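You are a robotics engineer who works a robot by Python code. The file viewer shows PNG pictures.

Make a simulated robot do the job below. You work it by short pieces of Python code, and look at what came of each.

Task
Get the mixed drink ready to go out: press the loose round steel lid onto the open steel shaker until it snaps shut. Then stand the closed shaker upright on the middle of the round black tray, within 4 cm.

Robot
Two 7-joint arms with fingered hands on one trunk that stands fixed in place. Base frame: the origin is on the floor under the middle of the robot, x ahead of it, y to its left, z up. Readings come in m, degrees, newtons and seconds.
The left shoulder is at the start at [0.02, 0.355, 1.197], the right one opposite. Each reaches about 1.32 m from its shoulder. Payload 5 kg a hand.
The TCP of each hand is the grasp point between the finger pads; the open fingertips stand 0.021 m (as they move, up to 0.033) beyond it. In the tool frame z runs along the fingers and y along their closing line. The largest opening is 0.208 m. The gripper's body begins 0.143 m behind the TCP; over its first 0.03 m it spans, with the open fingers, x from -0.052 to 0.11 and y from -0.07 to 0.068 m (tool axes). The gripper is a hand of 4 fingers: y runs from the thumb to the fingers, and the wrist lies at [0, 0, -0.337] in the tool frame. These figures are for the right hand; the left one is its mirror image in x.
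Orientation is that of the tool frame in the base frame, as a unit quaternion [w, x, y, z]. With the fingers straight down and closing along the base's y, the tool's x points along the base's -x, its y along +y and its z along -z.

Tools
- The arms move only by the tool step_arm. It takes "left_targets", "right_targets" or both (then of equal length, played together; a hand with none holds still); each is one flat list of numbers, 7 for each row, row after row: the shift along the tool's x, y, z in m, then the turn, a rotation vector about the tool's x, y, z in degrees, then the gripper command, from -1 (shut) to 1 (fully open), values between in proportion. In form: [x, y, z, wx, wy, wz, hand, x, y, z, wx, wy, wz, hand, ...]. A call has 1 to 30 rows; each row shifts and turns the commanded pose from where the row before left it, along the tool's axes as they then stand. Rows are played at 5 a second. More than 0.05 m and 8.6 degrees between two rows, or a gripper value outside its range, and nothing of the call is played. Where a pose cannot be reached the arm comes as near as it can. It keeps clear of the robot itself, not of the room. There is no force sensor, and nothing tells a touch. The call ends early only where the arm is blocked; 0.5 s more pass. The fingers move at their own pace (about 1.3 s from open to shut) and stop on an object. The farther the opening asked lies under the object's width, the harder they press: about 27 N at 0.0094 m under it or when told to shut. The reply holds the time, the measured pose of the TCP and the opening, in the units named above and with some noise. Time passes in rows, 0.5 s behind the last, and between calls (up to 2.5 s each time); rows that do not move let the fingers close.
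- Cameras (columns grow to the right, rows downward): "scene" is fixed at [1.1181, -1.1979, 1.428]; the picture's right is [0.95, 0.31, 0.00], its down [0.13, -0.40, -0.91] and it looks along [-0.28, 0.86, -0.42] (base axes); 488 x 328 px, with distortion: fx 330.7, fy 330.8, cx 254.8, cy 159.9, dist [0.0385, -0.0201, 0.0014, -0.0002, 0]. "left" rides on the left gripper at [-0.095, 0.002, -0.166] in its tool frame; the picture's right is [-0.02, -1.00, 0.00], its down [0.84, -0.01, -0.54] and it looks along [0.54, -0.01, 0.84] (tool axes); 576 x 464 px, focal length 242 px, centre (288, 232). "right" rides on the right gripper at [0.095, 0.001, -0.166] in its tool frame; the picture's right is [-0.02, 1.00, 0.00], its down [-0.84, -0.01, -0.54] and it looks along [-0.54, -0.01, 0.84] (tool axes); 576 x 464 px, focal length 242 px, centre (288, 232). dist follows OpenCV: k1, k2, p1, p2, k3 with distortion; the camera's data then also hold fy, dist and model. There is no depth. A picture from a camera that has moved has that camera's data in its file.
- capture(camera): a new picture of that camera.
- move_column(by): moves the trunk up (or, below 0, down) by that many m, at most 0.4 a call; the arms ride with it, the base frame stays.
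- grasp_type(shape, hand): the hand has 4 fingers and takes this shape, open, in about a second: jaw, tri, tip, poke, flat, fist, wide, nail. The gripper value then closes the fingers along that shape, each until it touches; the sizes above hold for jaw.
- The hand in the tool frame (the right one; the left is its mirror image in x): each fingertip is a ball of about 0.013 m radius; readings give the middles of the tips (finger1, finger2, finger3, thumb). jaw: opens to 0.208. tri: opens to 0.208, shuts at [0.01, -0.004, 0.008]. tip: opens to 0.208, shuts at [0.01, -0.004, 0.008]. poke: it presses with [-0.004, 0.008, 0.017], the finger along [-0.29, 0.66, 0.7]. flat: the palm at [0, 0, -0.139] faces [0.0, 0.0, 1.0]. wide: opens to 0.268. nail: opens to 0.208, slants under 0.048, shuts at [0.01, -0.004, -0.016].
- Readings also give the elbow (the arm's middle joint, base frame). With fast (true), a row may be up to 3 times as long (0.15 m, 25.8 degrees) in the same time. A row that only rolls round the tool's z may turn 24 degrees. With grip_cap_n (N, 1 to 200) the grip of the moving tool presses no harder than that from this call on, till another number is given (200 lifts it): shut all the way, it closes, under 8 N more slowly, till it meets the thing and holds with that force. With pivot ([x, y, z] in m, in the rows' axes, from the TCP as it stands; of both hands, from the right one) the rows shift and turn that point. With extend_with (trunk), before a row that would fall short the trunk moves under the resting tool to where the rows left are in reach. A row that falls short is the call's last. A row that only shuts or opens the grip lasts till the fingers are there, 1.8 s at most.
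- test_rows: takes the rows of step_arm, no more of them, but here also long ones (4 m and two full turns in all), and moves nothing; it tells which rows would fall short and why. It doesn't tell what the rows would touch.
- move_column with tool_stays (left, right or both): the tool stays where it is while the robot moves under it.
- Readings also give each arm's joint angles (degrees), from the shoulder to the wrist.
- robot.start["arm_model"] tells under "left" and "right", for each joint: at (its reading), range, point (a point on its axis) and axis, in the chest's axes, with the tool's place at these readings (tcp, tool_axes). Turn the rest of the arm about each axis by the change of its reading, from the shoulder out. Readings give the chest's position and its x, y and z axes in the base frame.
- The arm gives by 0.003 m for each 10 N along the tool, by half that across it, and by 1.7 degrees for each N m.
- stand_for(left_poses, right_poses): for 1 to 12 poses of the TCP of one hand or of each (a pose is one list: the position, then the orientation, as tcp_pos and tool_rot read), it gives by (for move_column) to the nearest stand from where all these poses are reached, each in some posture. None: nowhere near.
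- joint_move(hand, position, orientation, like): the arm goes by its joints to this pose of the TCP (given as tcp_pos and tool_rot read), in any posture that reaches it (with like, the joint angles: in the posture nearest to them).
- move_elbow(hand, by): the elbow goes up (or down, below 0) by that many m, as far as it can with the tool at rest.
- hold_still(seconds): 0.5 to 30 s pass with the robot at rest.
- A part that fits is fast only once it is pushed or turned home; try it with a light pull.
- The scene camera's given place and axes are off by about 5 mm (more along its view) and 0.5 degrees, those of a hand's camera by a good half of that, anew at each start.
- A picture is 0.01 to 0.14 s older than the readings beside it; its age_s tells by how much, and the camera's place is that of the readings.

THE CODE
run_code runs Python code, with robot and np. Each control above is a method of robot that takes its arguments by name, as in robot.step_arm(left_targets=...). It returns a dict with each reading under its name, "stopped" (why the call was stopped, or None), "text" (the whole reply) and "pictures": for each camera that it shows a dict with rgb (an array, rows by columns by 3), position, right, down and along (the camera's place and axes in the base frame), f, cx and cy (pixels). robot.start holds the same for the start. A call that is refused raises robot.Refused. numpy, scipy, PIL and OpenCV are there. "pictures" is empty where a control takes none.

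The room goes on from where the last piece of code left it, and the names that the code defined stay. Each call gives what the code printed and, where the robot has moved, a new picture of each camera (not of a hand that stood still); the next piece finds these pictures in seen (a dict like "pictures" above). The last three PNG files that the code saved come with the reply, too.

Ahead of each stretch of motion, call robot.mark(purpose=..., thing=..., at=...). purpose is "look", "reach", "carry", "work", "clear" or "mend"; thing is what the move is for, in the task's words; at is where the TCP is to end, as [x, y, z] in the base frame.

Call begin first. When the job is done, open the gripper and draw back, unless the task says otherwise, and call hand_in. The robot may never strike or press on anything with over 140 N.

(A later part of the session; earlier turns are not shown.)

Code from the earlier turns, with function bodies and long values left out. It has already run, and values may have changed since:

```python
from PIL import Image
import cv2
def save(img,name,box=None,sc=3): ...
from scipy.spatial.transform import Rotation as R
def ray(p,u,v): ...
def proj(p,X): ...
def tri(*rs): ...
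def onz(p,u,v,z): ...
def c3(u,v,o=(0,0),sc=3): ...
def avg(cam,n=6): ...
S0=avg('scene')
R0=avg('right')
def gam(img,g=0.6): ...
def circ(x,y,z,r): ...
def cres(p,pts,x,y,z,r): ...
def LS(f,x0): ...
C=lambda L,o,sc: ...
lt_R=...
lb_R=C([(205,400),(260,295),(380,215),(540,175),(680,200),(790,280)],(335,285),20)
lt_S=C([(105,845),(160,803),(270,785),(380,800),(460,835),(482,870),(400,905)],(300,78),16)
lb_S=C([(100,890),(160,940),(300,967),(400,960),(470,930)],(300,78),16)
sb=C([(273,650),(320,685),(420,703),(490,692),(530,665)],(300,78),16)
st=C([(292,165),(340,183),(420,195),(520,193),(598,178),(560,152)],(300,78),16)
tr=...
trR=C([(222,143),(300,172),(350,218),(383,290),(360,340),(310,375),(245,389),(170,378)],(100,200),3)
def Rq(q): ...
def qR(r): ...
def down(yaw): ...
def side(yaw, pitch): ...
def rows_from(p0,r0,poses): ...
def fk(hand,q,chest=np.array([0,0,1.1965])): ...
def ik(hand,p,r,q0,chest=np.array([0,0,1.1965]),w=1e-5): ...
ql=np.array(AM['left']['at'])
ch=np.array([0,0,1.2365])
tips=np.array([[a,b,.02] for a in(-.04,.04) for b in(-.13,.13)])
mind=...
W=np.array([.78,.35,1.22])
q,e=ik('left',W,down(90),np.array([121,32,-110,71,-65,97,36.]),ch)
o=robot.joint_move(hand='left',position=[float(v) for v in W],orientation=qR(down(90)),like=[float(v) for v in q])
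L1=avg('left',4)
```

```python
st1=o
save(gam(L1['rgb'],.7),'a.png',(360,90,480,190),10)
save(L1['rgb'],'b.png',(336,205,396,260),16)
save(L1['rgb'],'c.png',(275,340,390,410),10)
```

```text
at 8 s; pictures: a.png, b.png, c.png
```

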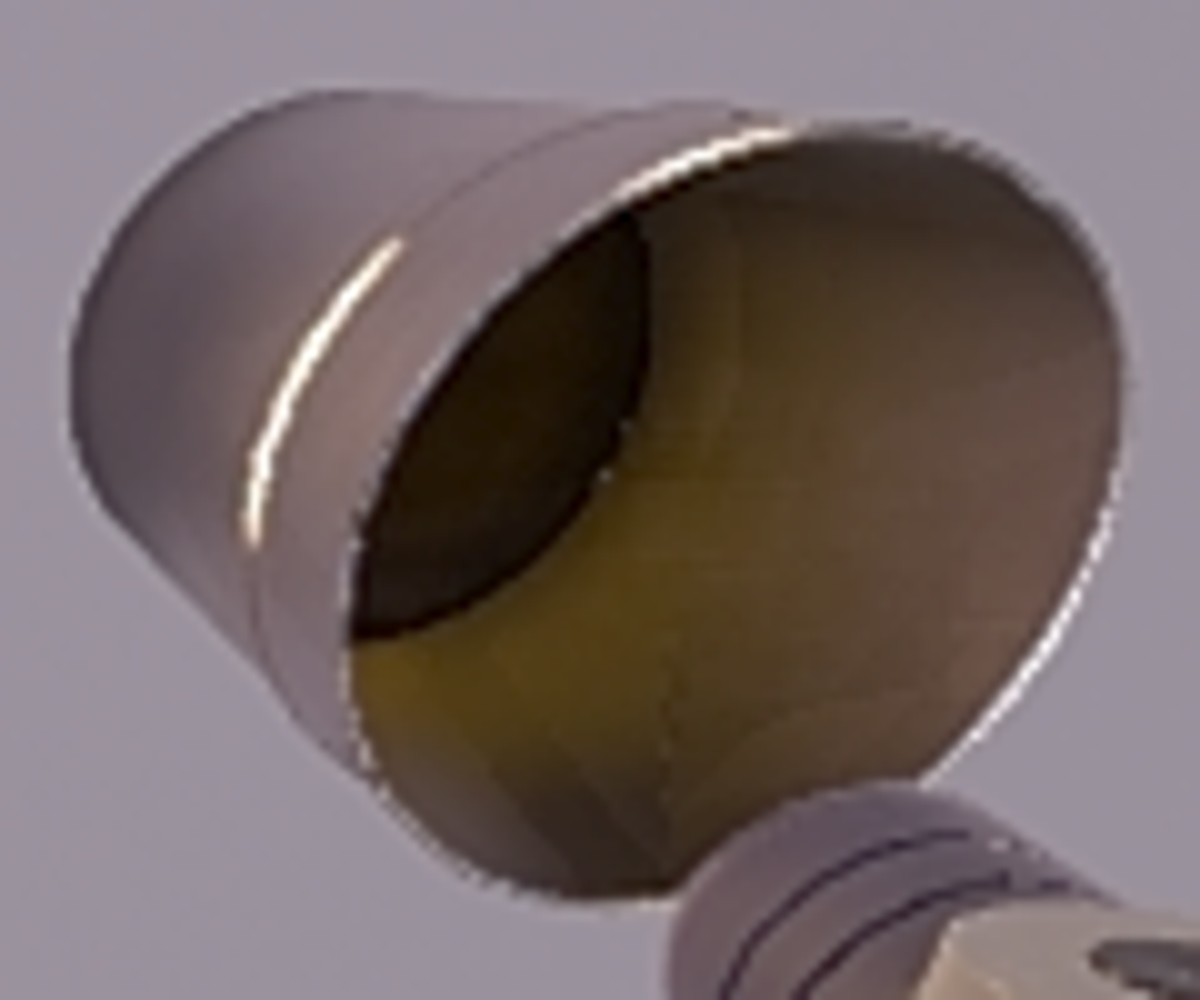

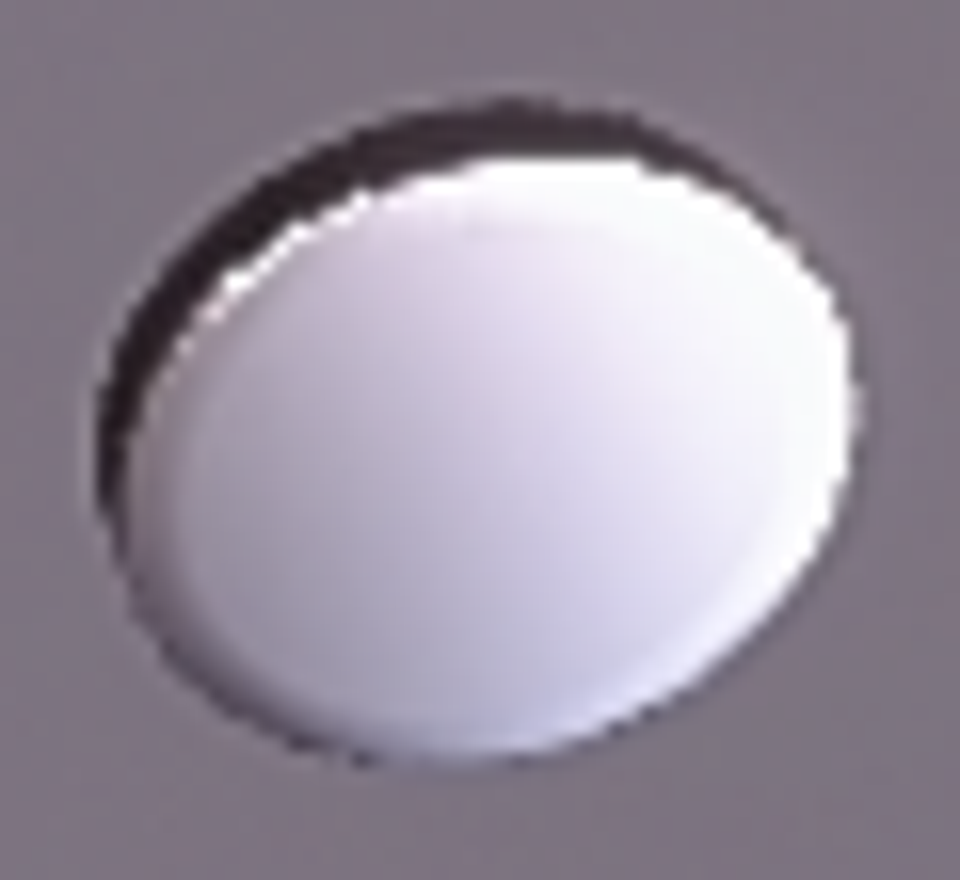

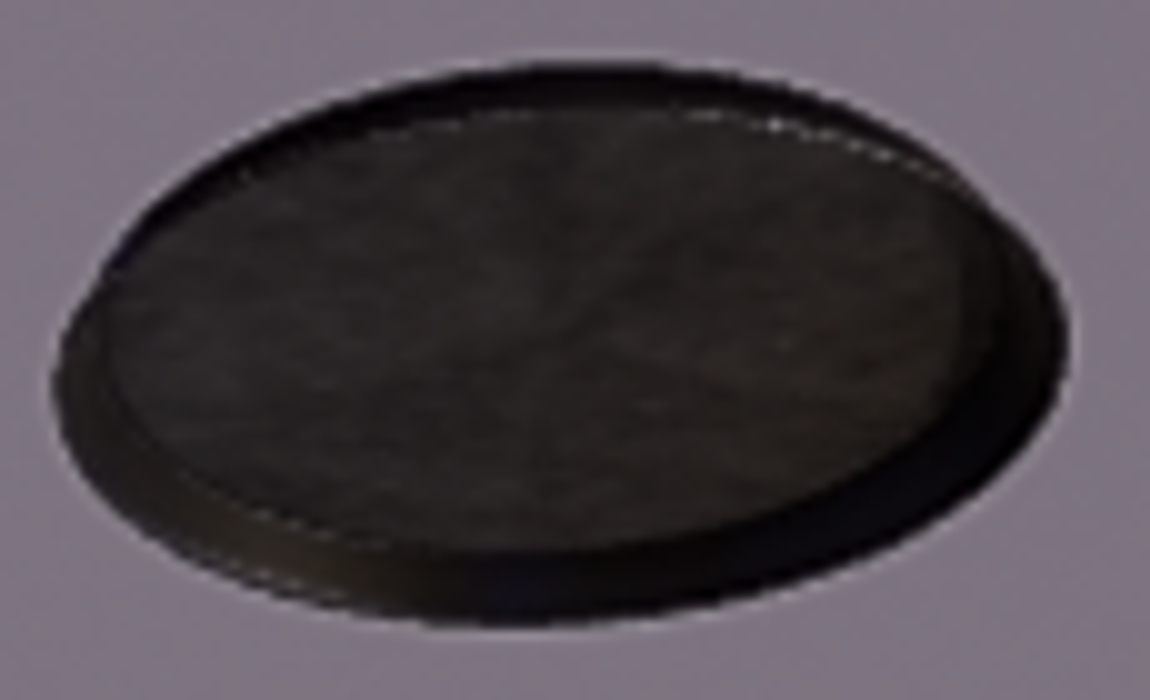

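```python
st_L1=C([(343,660),(355,540),(420,385),(520,265),(640,175),(770,125),(880,120),(1000,165),(1090,250),(1130,390),(1105,540),(1040,675),(950,775),(610,910),(500,895),(400,820)],(360,90),10)
sb_L1=C([(70,390),(90,295),(160,190),(250,115),(340,90),(90,475)],(360,90),10)
lt_L1=C([(120,500),(150,630),(250,725),(420,772),(600,745),(760,630),(860,440),(845,310),(740,200),(570,155),(400,178),(230,285)],(336,205),16)
lb_L1=C([(92,450),(130,330),(230,210),(370,120),(520,95),(660,125)],(336,205),16)
tr_L1=C([(52,385),(90,480),(250,585),(520,630),(800,580),(1000,470),(1072,340),(1020,225),(880,150),(620,108),(380,125),(200,200)],(275,340),10)
f=lambda x:np.r_[cres(R0,lt_R,x[0],x[1],x[3],x[4]),cres(R0,lb_R,x[0],x[1],x[2],x[4]),cres(S0,lt_S,x[0],x[1],x[3],x[4]),cres(S0,lb_S,x[0],x[1],x[2],x[4]),cres(L1,lt_L1,x[0],x[1],x[3],x[4]),cres(L1,lb_L1,x[0],x[1],x[2],x[4])]
print('lid',LS(f,[.957,.17,.92,.935,.05]))
f=lambda x:np.r_[cres(S0,sb,x[0],x[1],x[5],x[3]),cres(S0,st,x[0],x[1],x[2],x[4]),cres(L1,sb_L1,x[0],x[1],x[5],x[3]),cres(L1,st_L1,x[0],x[1],x[2],x[4])]
print('shaker',LS(f,[.96,.39,1.09,.04,.048,.92]))
print('tray',LS(lambda x:np.r_[cres(S0,tr,*x),cres(R0,trR[:4],*x),cres(L1,tr_L1,*x)],[.95,-.43,.945,.18]))
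def state(o,h): return np.array(o[h+'_tcp_pos']),Rq(o[h+'_tool_rot'])
pl,rl=state(st1,'left')
P=[([.87,.26,1.15],down(90),.3),([.957,.17,1.01],down(90),.3),([.957,.17,.95],down(90),.3),([.957,.17,1.05],down(90),.3),([.955,.24,1.12],down(90),.3),([.955,.385,1.125],down(90),.3),([.955,.385,1.08],down(90),.3),([.955,.385,1.16],down(90),.3)]
print(robot.test_rows(left_targets=rows_from(pl,rl,P))['text'])
```

```text
lid (array([0.9525, 0.1599, 0.9286, 0.9437, 0.0501]), np.float64(1.1193178654822509))
shaker (array([0.9576, 0.3769, 1.0764, 0.0392, 0.0464, 0.9273]), np.float64(0.4310892160630887))
tray (array([ 0.9432, -0.4385,  0.9488,  0.1771]), np.float64(1.3166499320704148))
every row is in reach
left fingertips at the last pose, as now bent (base frame): [[0.838, 0.413, 1.153], [0.838, 0.355, 1.152], [1.072, 0.355, 1.152], [1.072, 0.413, 1.153]]
at 8 s; pictures: scene
```

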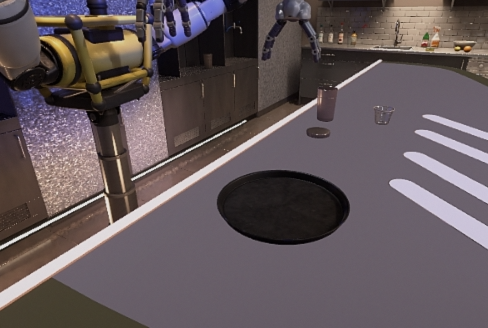

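```python
from scipy.spatial.transform import Slerp
cmd={'left':[W.copy(),down(90),1.0],'right':[np.array([.4495,-.1295,1.3407]),Rq(st1['right_tool_rot']),1.0]}
def ease(n):
    t=np.arange(1,n+1)/n; return 0.5*t+0.5*(3*t*t-2*t**3)
def bez(ps,t):
    ps=[np.array(p,float) for p in ps]
    while len(ps)>1: ps=[a+(b-a)*t for a,b in zip(ps[:-1],ps[1:])]
    return ps[0]
def path(h,ctrl,n,r=None,g=None,start=None):
    p0,r0,g0=start or cmd[h]; r=r0 if r is None else r; g=g0 if g is None else g
    sl=Slerp([0,1],R.concatenate([r0,r]))
    return [(bez([p0]+list(ctrl),t),sl(min(t,1)),g0+(g-g0)*t) for t in ease(n)]
def go(left=None,right=None,**kw):
    a={}
    for h,P in (('left',left),('right',right)):
        if P: a[h+'_targets']=rows_from(cmd[h][0],cmd[h][1],P)
    o=robot.step_arm(**a,**kw)
    for h,P in (('left',left),('right',right)):
        if P:
            cmd[h]=[np.array(P[-1][0],float),P[-1][1],P[-1][2]]
            p,r=state(o,h)
            print(h,'at',p,'err mm',((p-cmd[h][0])*1000).round(1),'rot err',(r*cmd[h][1].inv()).as_rotvec(degrees=True).round(2),'open',o[h+'_opening'],'\n tips',o[h+'_fingertips'],'\n q',o[h+'_joint angles'])
    print('stopped',o['stopped'],'t',o['time_s'],'chest',o['chest position'])
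    return o
G=lambda w:w/.104-1
o=go(left=path('left',[[.92,.20,1.17],[.954,.163,1.01]],11,g=G(.122)))
L2=avg('left',4); st2=o; save(L2['rgb'],'a.png',(168,110,408,310),5)
```

```text
left at [0.9547 0.1631 1.0089] err mm [ 0.7  0.1 -1.1] rot err [-0.24  0.08  0.08] open 0.1276 
 tips [[-0.0291, 0.0757, 0.0092], [0.0296, 0.0749, 0.0093], [0.0288, -0.0756, 0.0088], [-0.0292, -0.0753, 0.0076]] 
 q [101.9, 3.2, -109.4, 32.6, -67.8, 90.5, 27.3]
stopped None t 11.1 chest [-0.0004, -0.0012, 1.2354]
at 11 s; pictures: scene, left, a.png
```

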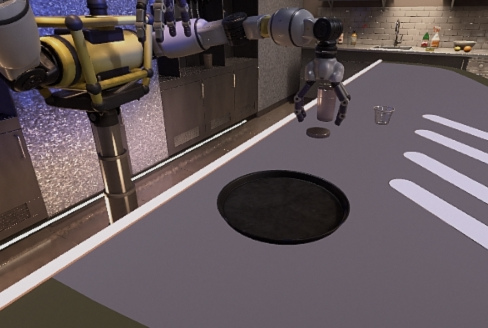

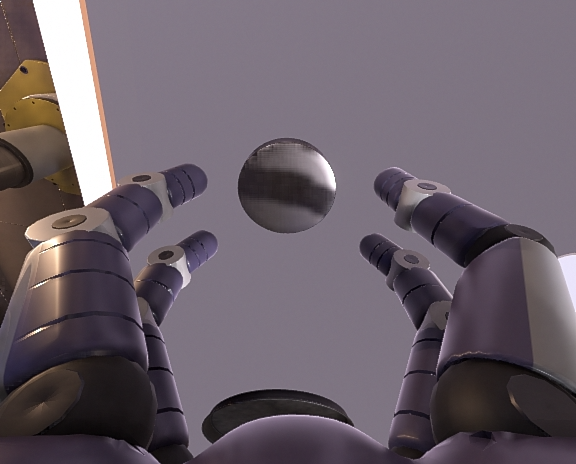

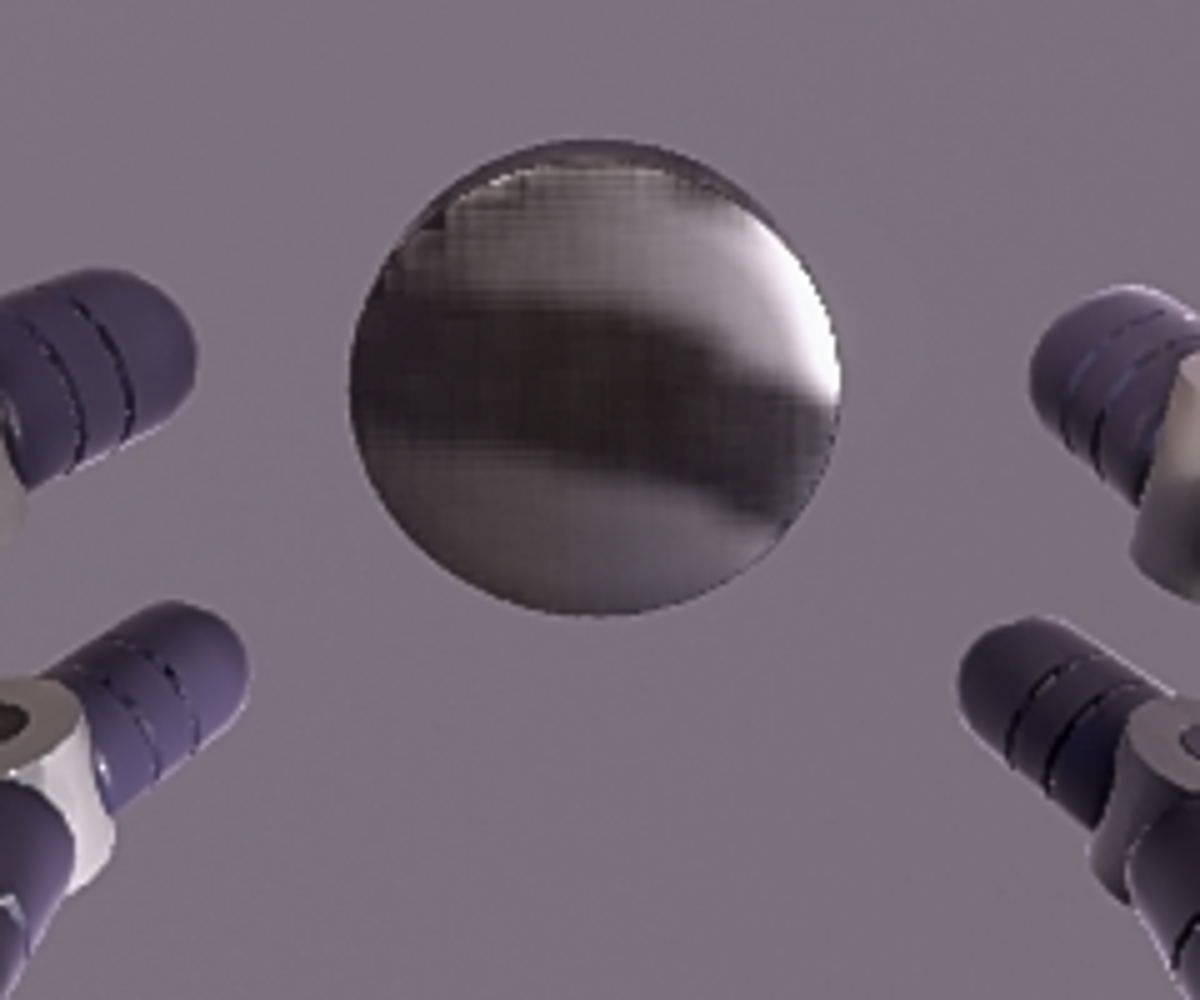

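```python
def readings(n=6):
    os_=[robot.capture(camera='scene') for i in range(n)]
    out={}
    for h in('left','right'):
        if h+'_tcp_pos' not in os_[0]: return None
        out[h]=(np.mean([q[h+'_tcp_pos'] for q in os_],0),R.concatenate([Rq(q[h+'_tool_rot']) for q in os_]).mean(),np.mean([q[h+'_fingertips'] for q in os_],0))
    return out
rd2=readings(); print(rd2 and rd2['left'][0], rd2 and rd2['left'][2])
def adj(p,d):
    M=np.c_[p['right'],p['down'],p['along']]; q=dict(p)
    M2=M@R.from_rotvec(d[3:6]).as_matrix()
    q['position']=p['position']+M@d[:3]; q['right'],q['down'],q['along']=M2.T; return q
def sres(p,pts,c,r):
    out=[]
    for u,v in pts:
        o_,d=ray(p,u,v); out.append((np.linalg.norm(np.cross(c-o_,d))-r)/np.linalg.norm(c-o_)*p['f'])
    return np.array(out)
o5=(168,110)
tipL2=[C(a,o5,5) for a in ([(100,268),(150,280),(185,312),(198,355),(188,395)],[(175,600),(215,612),(243,645),(249,680),(235,710)],[(1035,617),(995,628),(967,655),(958,685),(970,720)],[(1135,285),(1085,298),(1045,335),(1030,380),(1040,420)])]
lt_L2=C([(350,390),(372,480),(450,570),(595,617),(720,585),(805,505),(841,390)],o5,5)
lb_L2=C([(430,205),(500,158),(595,139),(690,157),(760,205)],o5,5)
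p2,r2,t2=rd2['left'] if rd2 else (*state(st2,'left'),np.array(st2['left_fingertips']))
T2=p2+r2.apply(t2)
names='lx ly zc lz lr sx sy sz srb srt tx ty tz tr tipr'.split()
x0=np.r_[[.954,.163,.925,.94,.05,.958,.38,1.076,.039,.046,.943,-.438,.948,.177,.013],np.zeros(18)]
extra=[]
def bundle(x):
    lx,ly,zc,lz,lr,sx,sy,sz,srb,srt,tx,ty,tz,trr,tipr=x[:15]; dS,dR,dL=x[15:21],x[21:27],x[27:33]
    S,Rc,A,B=adj(S0,dS),adj(R0,dR),adj(L1,dL),adj(L2,dL)
    r=[cres(Rc,lt_R,lx,ly,lz,lr),cres(Rc,lb_R,lx,ly,zc,lr),cres(S,lt_S,lx,ly,lz,lr),cres(S,lb_S,lx,ly,zc,lr),cres(A,lt_L1,lx,ly,lz,lr),cres(A,lb_L1,lx,ly,zc,lr),cres(B,lt_L2,lx,ly,lz,lr),cres(B,lb_L2,lx,ly,zc,lr),
       cres(S,sb,sx,sy,zc,srb),cres(S,st,sx,sy,sz,srt),cres(A,sb_L1,sx,sy,zc,srb),cres(A,st_L1,sx,sy,sz,srt),
       cres(S,tr,tx,ty,tz,trr)*.5,cres(Rc,trR[:4],tx,ty,tz,trr)*.5,cres(A,tr_L1,tx,ty,tz,trr)*.5]
    r+=[sres(B,a,c,tipr)*.4 for a,c in zip(tipL2,T2)]
    for e in extra: r.append(e(x))
    r=np.concatenate(r)/.4
    return np.r_[r,dS[:3]/.005,dS[3:]/.008,dR[:3]/.003,dR[3:]/.005,dL[:3]/.003,dL[3:]/.005,(tipr-.013)/.001]
xb,e=LS(bundle,x0); print(e,dict(zip(names,xb.round(4).tolist()))); print(xb[15:].reshape(3,6))
print([sres(adj(L2,xb[27:33]),a,c,xb[14]).round(1) for a,c in zip(tipL2,T2)])
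J=np.array([(bundle(xb+e*2e-4)-bundle(xb-e*2e-4))/4e-4 for e in np.eye(len(xb))]).T
print('sd mm',(np.sqrt(np.diag(np.linalg.inv(J.T@J)))[:15]*1000).round(1))
```

```text
None None
0.6321455928242851 {'lx': 0.9519, 'ly': 0.159, 'zc': 0.9255, 'lz': 0.9405, 'lr': 0.0503, 'sx': 0.9531, 'sy': 0.3793, 'sz': 1.0767, 'srb': 0.0387, 'srt': 0.0461, 'tx': 0.9415, 'ty': -0.4401, 'tz': 0.9476, 'tr': 0.1758, 'tipr': 0.0124}
[[-0.0033  0.0027  0.0004  0.0028 -0.0027  0.0017]
 [-0.0026  0.0018  0.0015  0.0006 -0.0064 -0.0026]
 [-0.003  -0.0004  0.0003  0.0021  0.001  -0.0076]]
[array([-0.5, -0. ,  0.4,  0.5,  0.4]), array([ 0.2, -0.3, -0.6, -0.4, -0.7]), array([-0.2, -0.3,  0.1,  0.5,  0. ]), array([ 0.9,  0.1, -0.4, -0.3, -0.2])]
sd mm [0.3 0.6 1.6 1.6 0.2 0.8 0.6 1.7 0.5 0.2 1.5 2.1 1.9 0.8 0.4]
at 11 s; pictures: none, as the robot has not moved
```

```python
robot.mark(purpose='reach',thing='round steel lid',at=[.952,.159,.948])
o=go(left=path('left',[[.9515,.159,.985],[.9515,.159,.9485]],6,g=G(.108)))
L3=avg('left',4); st3=o; save(L3['rgb'],'a.png',(168,110,408,310),5)
print(L3['position'])
```

```text
left at [0.9526 0.1595 0.9529] err mm [1.1 0.5 4.4] rot err [-0.16  0.    0.  ] open 0.1069 
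 tips [[-0.0286, 0.0655, 0.0082], [0.0293, 0.0664, 0.0082], [0.0297, -0.0666, 0.0072], [-0.0296, -0.0669, 0.0076]] 
 q [99.3, 4.9, -109.8, 36.8, -69.0, 86.3, 29.6]
stopped None t 12.6 chest [-0.0009, -0.0012, 1.2355]
[0.951  0.2551 1.1186]
at 13 s; pictures: scene, left, a.png
```

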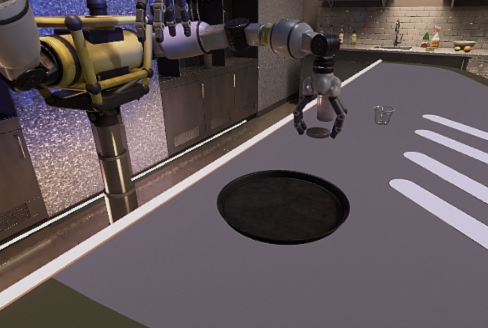

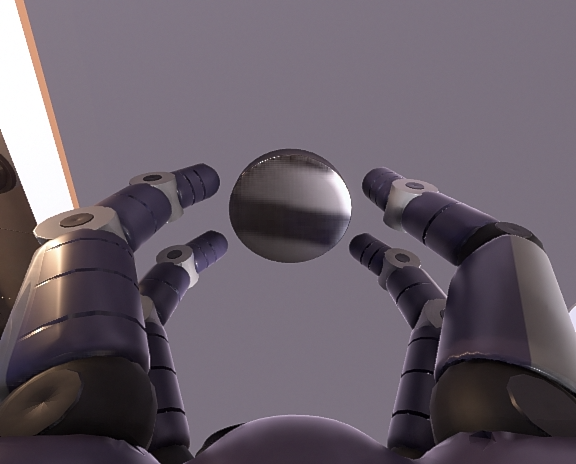

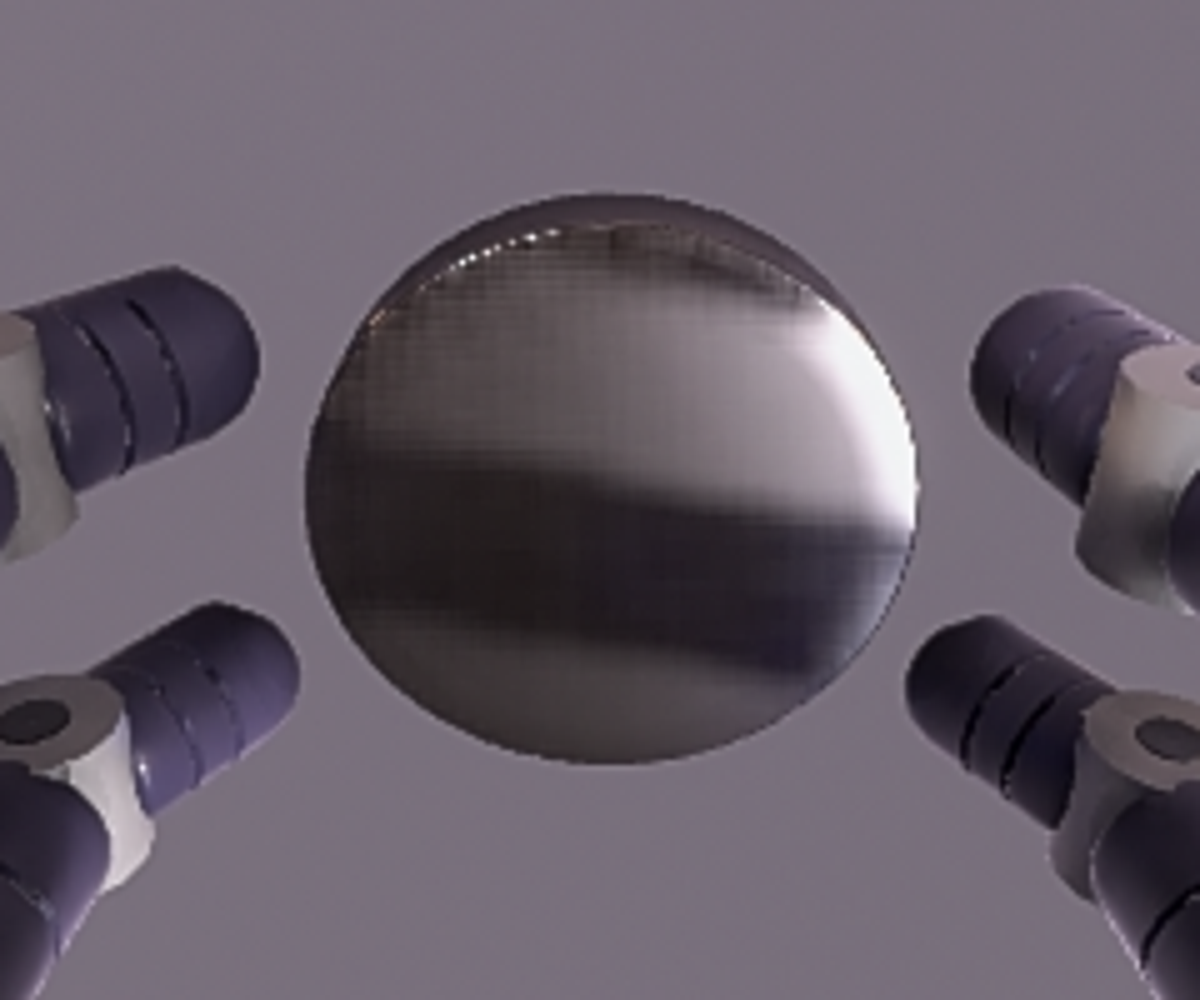

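```python
lt_L3=C([(304,490),(325,590),(400,690),(500,748),(615,767),(740,742),(850,665),(905,575),(920,490)],o5,5)
lb_L3=C([(400,280),(490,218),(615,191),(730,215),(820,280)],o5,5)
p3,r3=state(st3,'left'); T3=p3+r3.apply(np.array(st3['left_fingertips']))
tipL3=[C(a,o5,5) for a in ([(225,290),(252,325),(261,365),(245,405),(215,432)],[(270,622),(295,652),(299,685),(280,718)],[(935,635),(910,662),(905,695),(922,728)],[(1010,303),(980,338),(970,378),(982,418)])]
def e3(x):
    B=adj(L3,x[27:33]); return np.concatenate([cres(B,lt_L3,x[0],x[1],x[3],x[4]),cres(B,lb_L3,x[0],x[1],x[2],x[4])]+[sres(B,a,c,x[14])*.4 for a,c in zip(tipL3,T3)])
extra=[e3]
xb,e=LS(bundle,xb); print(e,dict(zip(names,xb.round(4).tolist()))); print(xb[15:].reshape(3,6)); print(e3(xb).round(1)); print(T3)
extra=[e3,lambda x:np.array([(x[2]-.9322)/.0007*.4])]
xc,e=LS(bundle,xb); print(e,dict(zip(names,xc.round(4).tolist()))); print(xc[15:].reshape(3,6)); print(e3(xc).round(1))
```

```text
0.9678566722888599 {'lx': 0.9526, 'ly': 0.1594, 'zc': 0.928, 'lz': 0.9437, 'lr': 0.0499, 'sx': 0.9525, 'sy': 0.3793, 'sz': 1.079, 'srb': 0.038, 'srt': 0.0457, 'tx': 0.943, 'ty': -0.4399, 'tz': 0.9517, 'tr': 0.1758, 'tipr': 0.0125}
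[[-0.0008 -0.0007  0.0006  0.0022 -0.0039  0.0007]
 [-0.0025  0.0034  0.0008 -0.0014 -0.0066 -0.0048]
 [-0.0016 -0.0016  0.0004 -0.0032  0.0008 -0.0095]]
[ 0.6  0.4  0.4  0.7  0.7  0.5  0.  -0.2 -0.2 -0.2 -0.   0.3 -0.1 -1.3
 -0.4 -0.6 -0.5 -0.5 -0.1 -0.8 -0.5 -0.2 -0.2  0.3  0.6  0.6  0.2  0.3
  0.5  0.6  0.5]
[[0.8871 0.1881 0.9446]
 [0.8862 0.1302 0.9448]
 [1.0192 0.1298 0.9458]
 [1.0195 0.1891 0.9452]]
0.9866032156114637 {'lx': 0.9525, 'ly': 0.1605, 'zc': 0.9313, 'lz': 0.9464, 'lr': 0.0497, 'sx': 0.9522, 'sy': 0.3801, 'sz': 1.0818, 'srb': 0.0378, 'srt': 0.0456, 'tx': 0.943, 'ty': -0.4383, 'tz': 0.9541, 'tr': 0.1757, 'tipr': 0.0121}
[[-0.0001 -0.0025  0.0018  0.0031 -0.0041  0.0004]
 [-0.0018  0.0045  0.0006 -0.0028 -0.0055 -0.0051]
 [-0.0019 -0.0012 -0.0014 -0.0033  0.0018 -0.0087]]
[ 0.5  0.3  0.3  0.6  0.7  0.5 -0.1 -0.3 -0.3 -0.2  0.   0.4 -0.1 -1.4
 -0.3 -0.7 -0.6 -0.5  0.  -0.9 -0.6 -0.2  0.   0.1  0.5  0.7  0.4  0.3
  0.4  0.5  0.5]
at 13 s; pictures: none, as the robot has not moved
```

```python
robot.mark(purpose='reach',thing='round steel lid',at=[.952,.1595,.952])
p=np.array([.9518,.1593,.9518])
o=go(left=[(p,down(90),G(.098)),(p,down(90),G(.088)),(p,down(90),G(.074)),(p,down(90),G(.074))])
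L4=avg('left',4); st4=o; save(L4['rgb'],'a.png',(168,110,408,310),5)
```

```text
left at [0.9528 0.1604 0.9533] err mm [1.  1.1 1.5] rot err [-0.08 -0.08  0.  ] open 0.0771 
 tips [[-0.0294, 0.0515, 0.008], [0.0292, 0.0508, 0.0084], [0.029, -0.0509, 0.0082], [-0.0301, -0.0497, 0.0082]] 
 q [99.3, 4.7, -109.8, 36.5, -69.1, 86.4, 29.5]
stopped None t 14.7 chest [-0.0004, -0.0011, 1.2354]
at 15 s; pictures: scene, left, a.png
```

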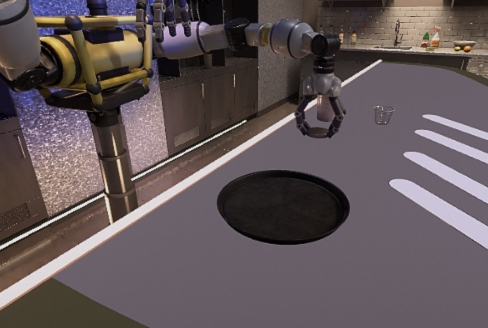

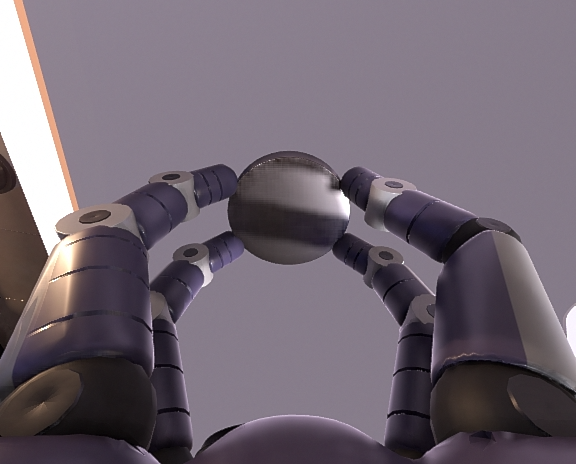

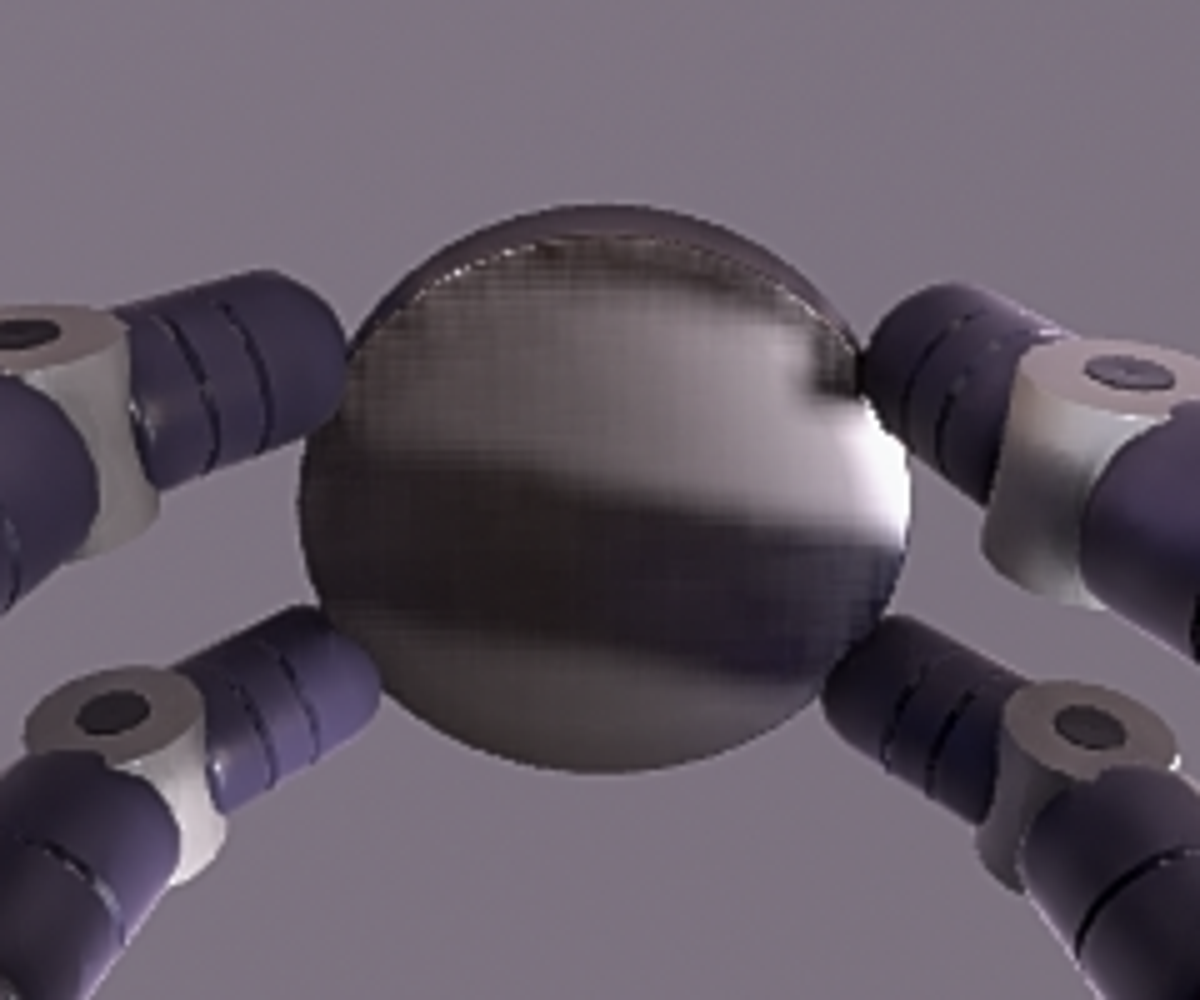

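```python
o=go(left=[(p,down(90),G(.064)),(p,down(90),G(.064))])
L5=avg('left',4); st5=o; save(L5['rgb'],'a.png',(168,110,408,310),5)
S5=avg('scene',6); save(gam(S5['rgb']),'b.png',(285,95,355,150),14)
```

```text
left at [0.9529 0.1605 0.9532] err mm [1.1 1.2 1.4] rot err [-0.08 -0.08  0.  ] open 0.0767 
 tips [[-0.029, 0.0516, 0.0084], [0.0292, 0.0508, 0.0084], [0.0288, -0.0508, 0.0076], [-0.0302, -0.0486, 0.0079]] 
 q [99.3, 4.7, -109.8, 36.5, -69.1, 86.4, 29.5]
stopped None t 15.3 chest [-0.0004, -0.0011, 1.2354]
at 15 s; pictures: scene, a.png, b.png
```

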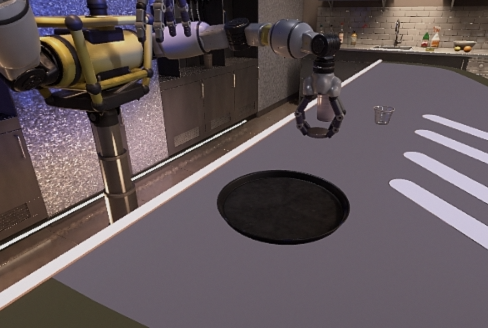

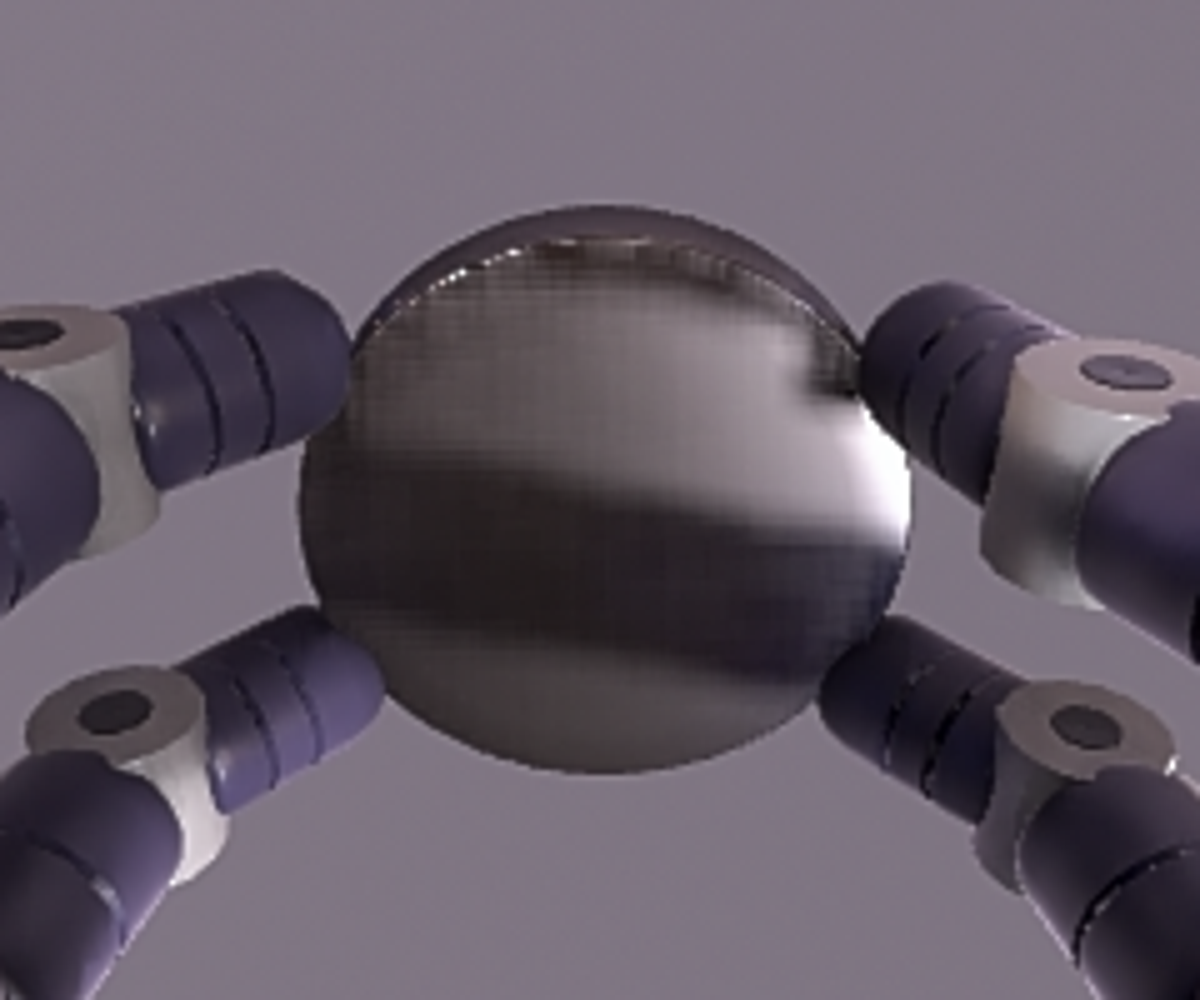

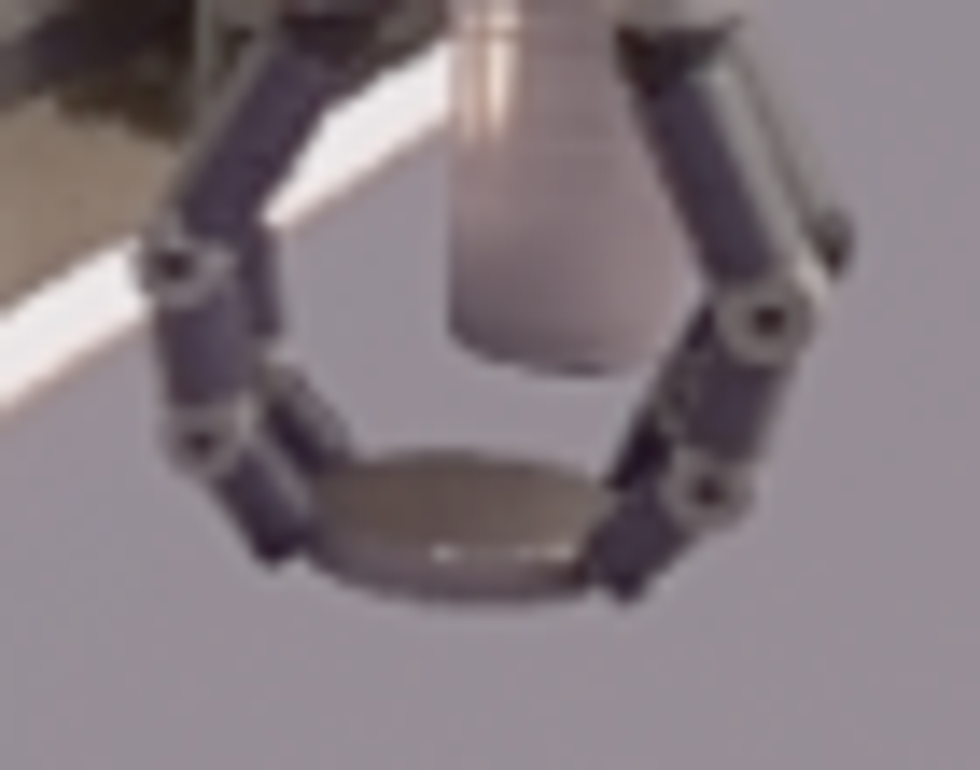

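```python
P=path('left',[[.9518,.1593,1.03],[.952,.19,1.132],[.952,.275,1.132]],11)
t=robot.test_rows(left_targets=rows_from(cmd['left'][0],cmd['left'][1],P))['text'];print(t)
assert t.startswith('every')
robot.mark(purpose='carry',thing='round steel lid',at=[.952,.38,1.095])
o=go(left=P)
L6=avg('left',4); st6=o; save(gam(L6['rgb'],.8),'a.png',(188,10,388,280),4)
S6=avg('scene',6); save(gam(S6['rgb']),'b.png',(290,60,360,130),14)
```

```text
every row is in reach
left fingertips at the last pose, as now bent (base frame): [[0.901, 0.304, 1.124], [0.901, 0.246, 1.124], [1.002, 0.246, 1.124], [1.001, 0.305, 1.124]]
left at [0.9509 0.275  1.1321] err mm [-1.1  0.   0.1] rot err [0.   0.16 0.  ] open 0.0764 
 tips [[-0.029, 0.0516, 0.0084], [0.0292, 0.0508, 0.0084], [0.0287, -0.0494, 0.007], [-0.0302, -0.0486, 0.0079]] 
 q [109.1, 9.6, -109.9, 31.7, -66.2, 97.7, 20.4]
stopped None t 18.2 chest [-0.0005, -0.0011, 1.2357]
at 18 s; pictures: scene, left, a.png, b.png
```

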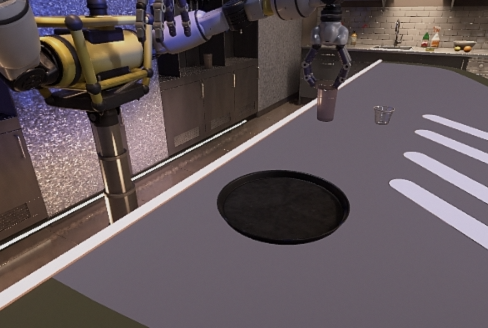

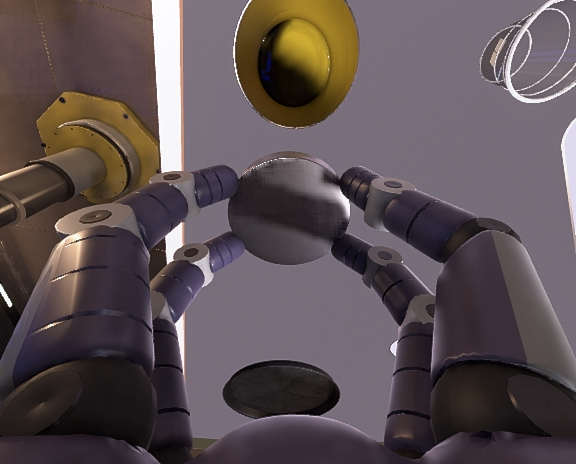

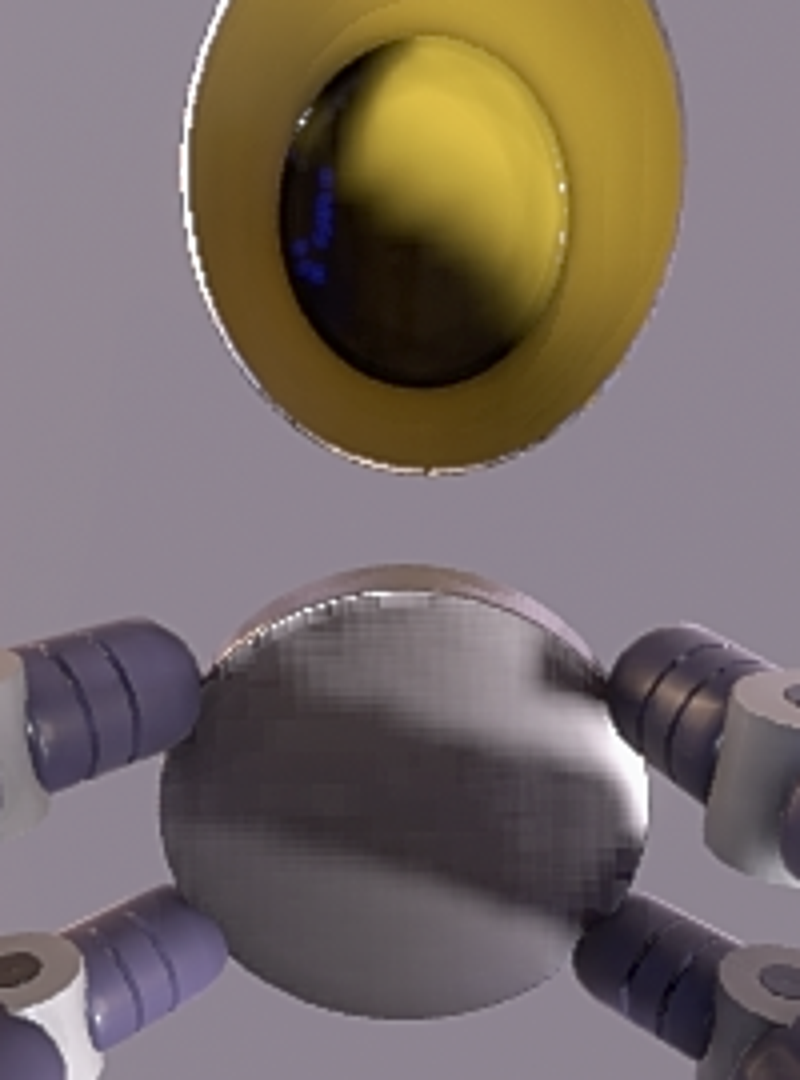

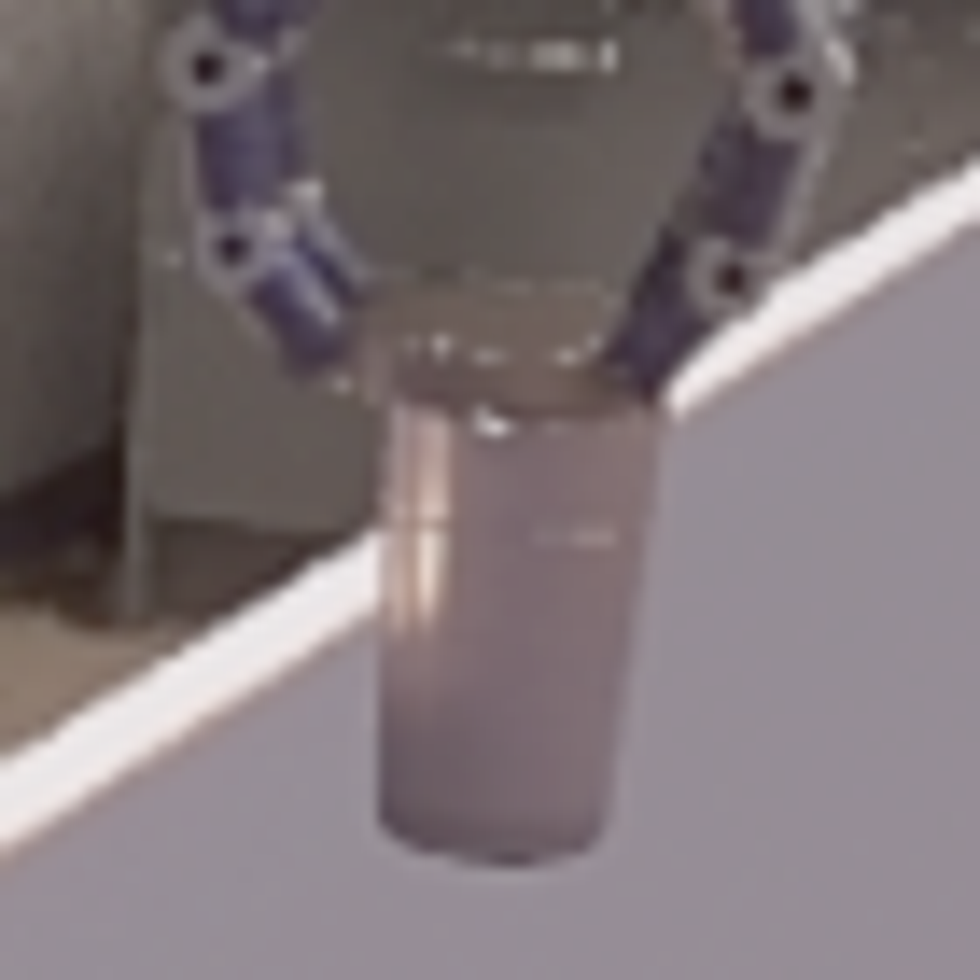

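```python
from scipy.ndimage import map_coordinates
def refine(p,pts,cen,half=3.0):
    # sub-pixel outer edge: where the colour leaves the background, going inward
    img=p['rgb'].astype(float); out=[]
    for q in pts:
        q=np.array(q); n=(q-cen)/np.linalg.norm(q-cen); ss=np.arange(half+2,-half,-.1)
        xy=q+ss[:,None]*n
        col=np.stack([map_coordinates(img[...,c],[xy[:,1],xy[:,0]],order=1,mode='nearest') for c in range(3)],1)
        d=np.linalg.norm(col-col[:10].mean(0),axis=1); i=np.argmax(d>.5*min(d.max(),60)); out.append(tuple(xy[i]))
    return out
o4=(188,10)
st_L6=C([(218,0),(187,90),(180,170),(190,270),(230,365),(300,437),(370,470),(430,477),(500,463),(580,412),(650,320),(682,220),(687,140),(675,55),(655,0)],o4,4)
lt_L6=C([(160,800),(167,850),(260,975),(320,1005),(400,1020),(490,1003),(550,965),(640,855),(649,800)],o4,4)
lb_L6=C([(240,628),(310,585),(410,563),(500,582),(570,625)],o4,4)
r_st=refine(L6,st_L6,np.array([296,48.]));print(np.linalg.norm(np.array(r_st)-st_L6,axis=1).round(1))
def e6(x):
    B=adj(L6,x[27:33]); th_=x[3]-x[2]
    return np.r_[cres(B,st_L6,x[5],x[6],x[7],x[9]),cres(B,lt_L6,x[33],x[34],x[35],x[4]),cres(B,lb_L6,x[33],x[34],x[35]-th_,x[4])]
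extra=[e3,e6]
xd,e=LS(bundle,np.r_[xb[:33],.951,.275,1.123]); print(e,dict(zip(names,xd.round(4).tolist())),xd[33:]); print(xd[15:33].reshape(3,6)); print(e6(xd).round(1))
extra=[e3,e6,lambda x:np.array([(x[2]-.9315)/.0007*.4])]
xe,e=LS(bundle,xd); print(e,dict(zip(names,xe.round(4).tolist())),xe[33:]); print(xe[15:33].reshape(3,6))
for x in (xd,xe): print('shift lid->rim',x[5]-x[33],x[6]-x[34],'lid bottom over rim',x[35]-(x[3]-x[2])-x[7])
im=Image.fromarray(L6['rgb']).crop((218,0,378,140)).resize((1280,1120),Image.BICUBIC); a=np.array(im)
Pp=(proj(adj(L6,xd[27:33]),circ(xd[5],xd[6],xd[7],xd[9]))-[218,0]+.5)*8-.5
for u,v in Pp[::8]: cv2.circle(a,(int(round(u)),int(round(v))),2,(0,255,0),-1)
Image.fromarray(a).save('a.png')
```

```text
[0.2 0.4 0.4 1.1 1.2 0.8 1.  0.5 0.2 0.  0.5 0.8 0.5 0.3 0. ]
1.0729706804405625 {'lx': 0.9525, 'ly': 0.1597, 'zc': 0.9291, 'lz': 0.9445, 'lr': 0.0497, 'sx': 0.9514, 'sy': 0.379, 'sz': 1.0815, 'srb': 0.0372, 'srt': 0.0457, 'tx': 0.9419, 'ty': -0.4402, 'tz': 0.9521, 'tr': 0.176, 'tipr': 0.0124} [0.9487 0.2723 1.122 ]
[[-0.0023 -0.0002 -0.0008  0.0033 -0.0034  0.0005]
 [-0.0021  0.0036  0.0007 -0.0016 -0.0061 -0.0037]
 [-0.0016 -0.0016  0.0003 -0.0033  0.0005 -0.0064]]
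[-0.3 -0.3 -0.5  0.5  1.1  0.8  0.5  0.1 -0.2 -0.6 -0.2 -0.1 -0.   0.3
  0.3  0.1 -0.1  0.1  0.5  0.9  0.1 -1.8 -0.1  0.3 -0.3 -0.7  0.2  0.2
  0.6]
1.0764605901203015 {'lx': 0.9525, 'ly': 0.1603, 'zc': 0.9309, 'lz': 0.946, 'lr': 0.0497, 'sx': 0.9514, 'sy': 0.3795, 'sz': 1.0829, 'srb': 0.0372, 'srt': 0.0456, 'tx': 0.9418, 'ty': -0.4392, 'tz': 0.9535, 'tr': 0.1759, 'tipr': 0.0122} [0.9487 0.2729 1.1234]
[[-0.0021 -0.0014  0.0002  0.0037 -0.0033  0.0006]
 [-0.0018  0.0041  0.0006 -0.0025 -0.0055 -0.0037]
 [-0.0018 -0.0013 -0.0009 -0.0032  0.0009 -0.0059]]
shift lid->rim 0.0026973285746973996 0.10678662414247558 lid bottom over rim 0.02507225865275231
shift lid->rim 0.002737909323555332 0.10658612672971668 lid bottom over rim 0.025464210151500577
at 18 s; pictures: a.png
```

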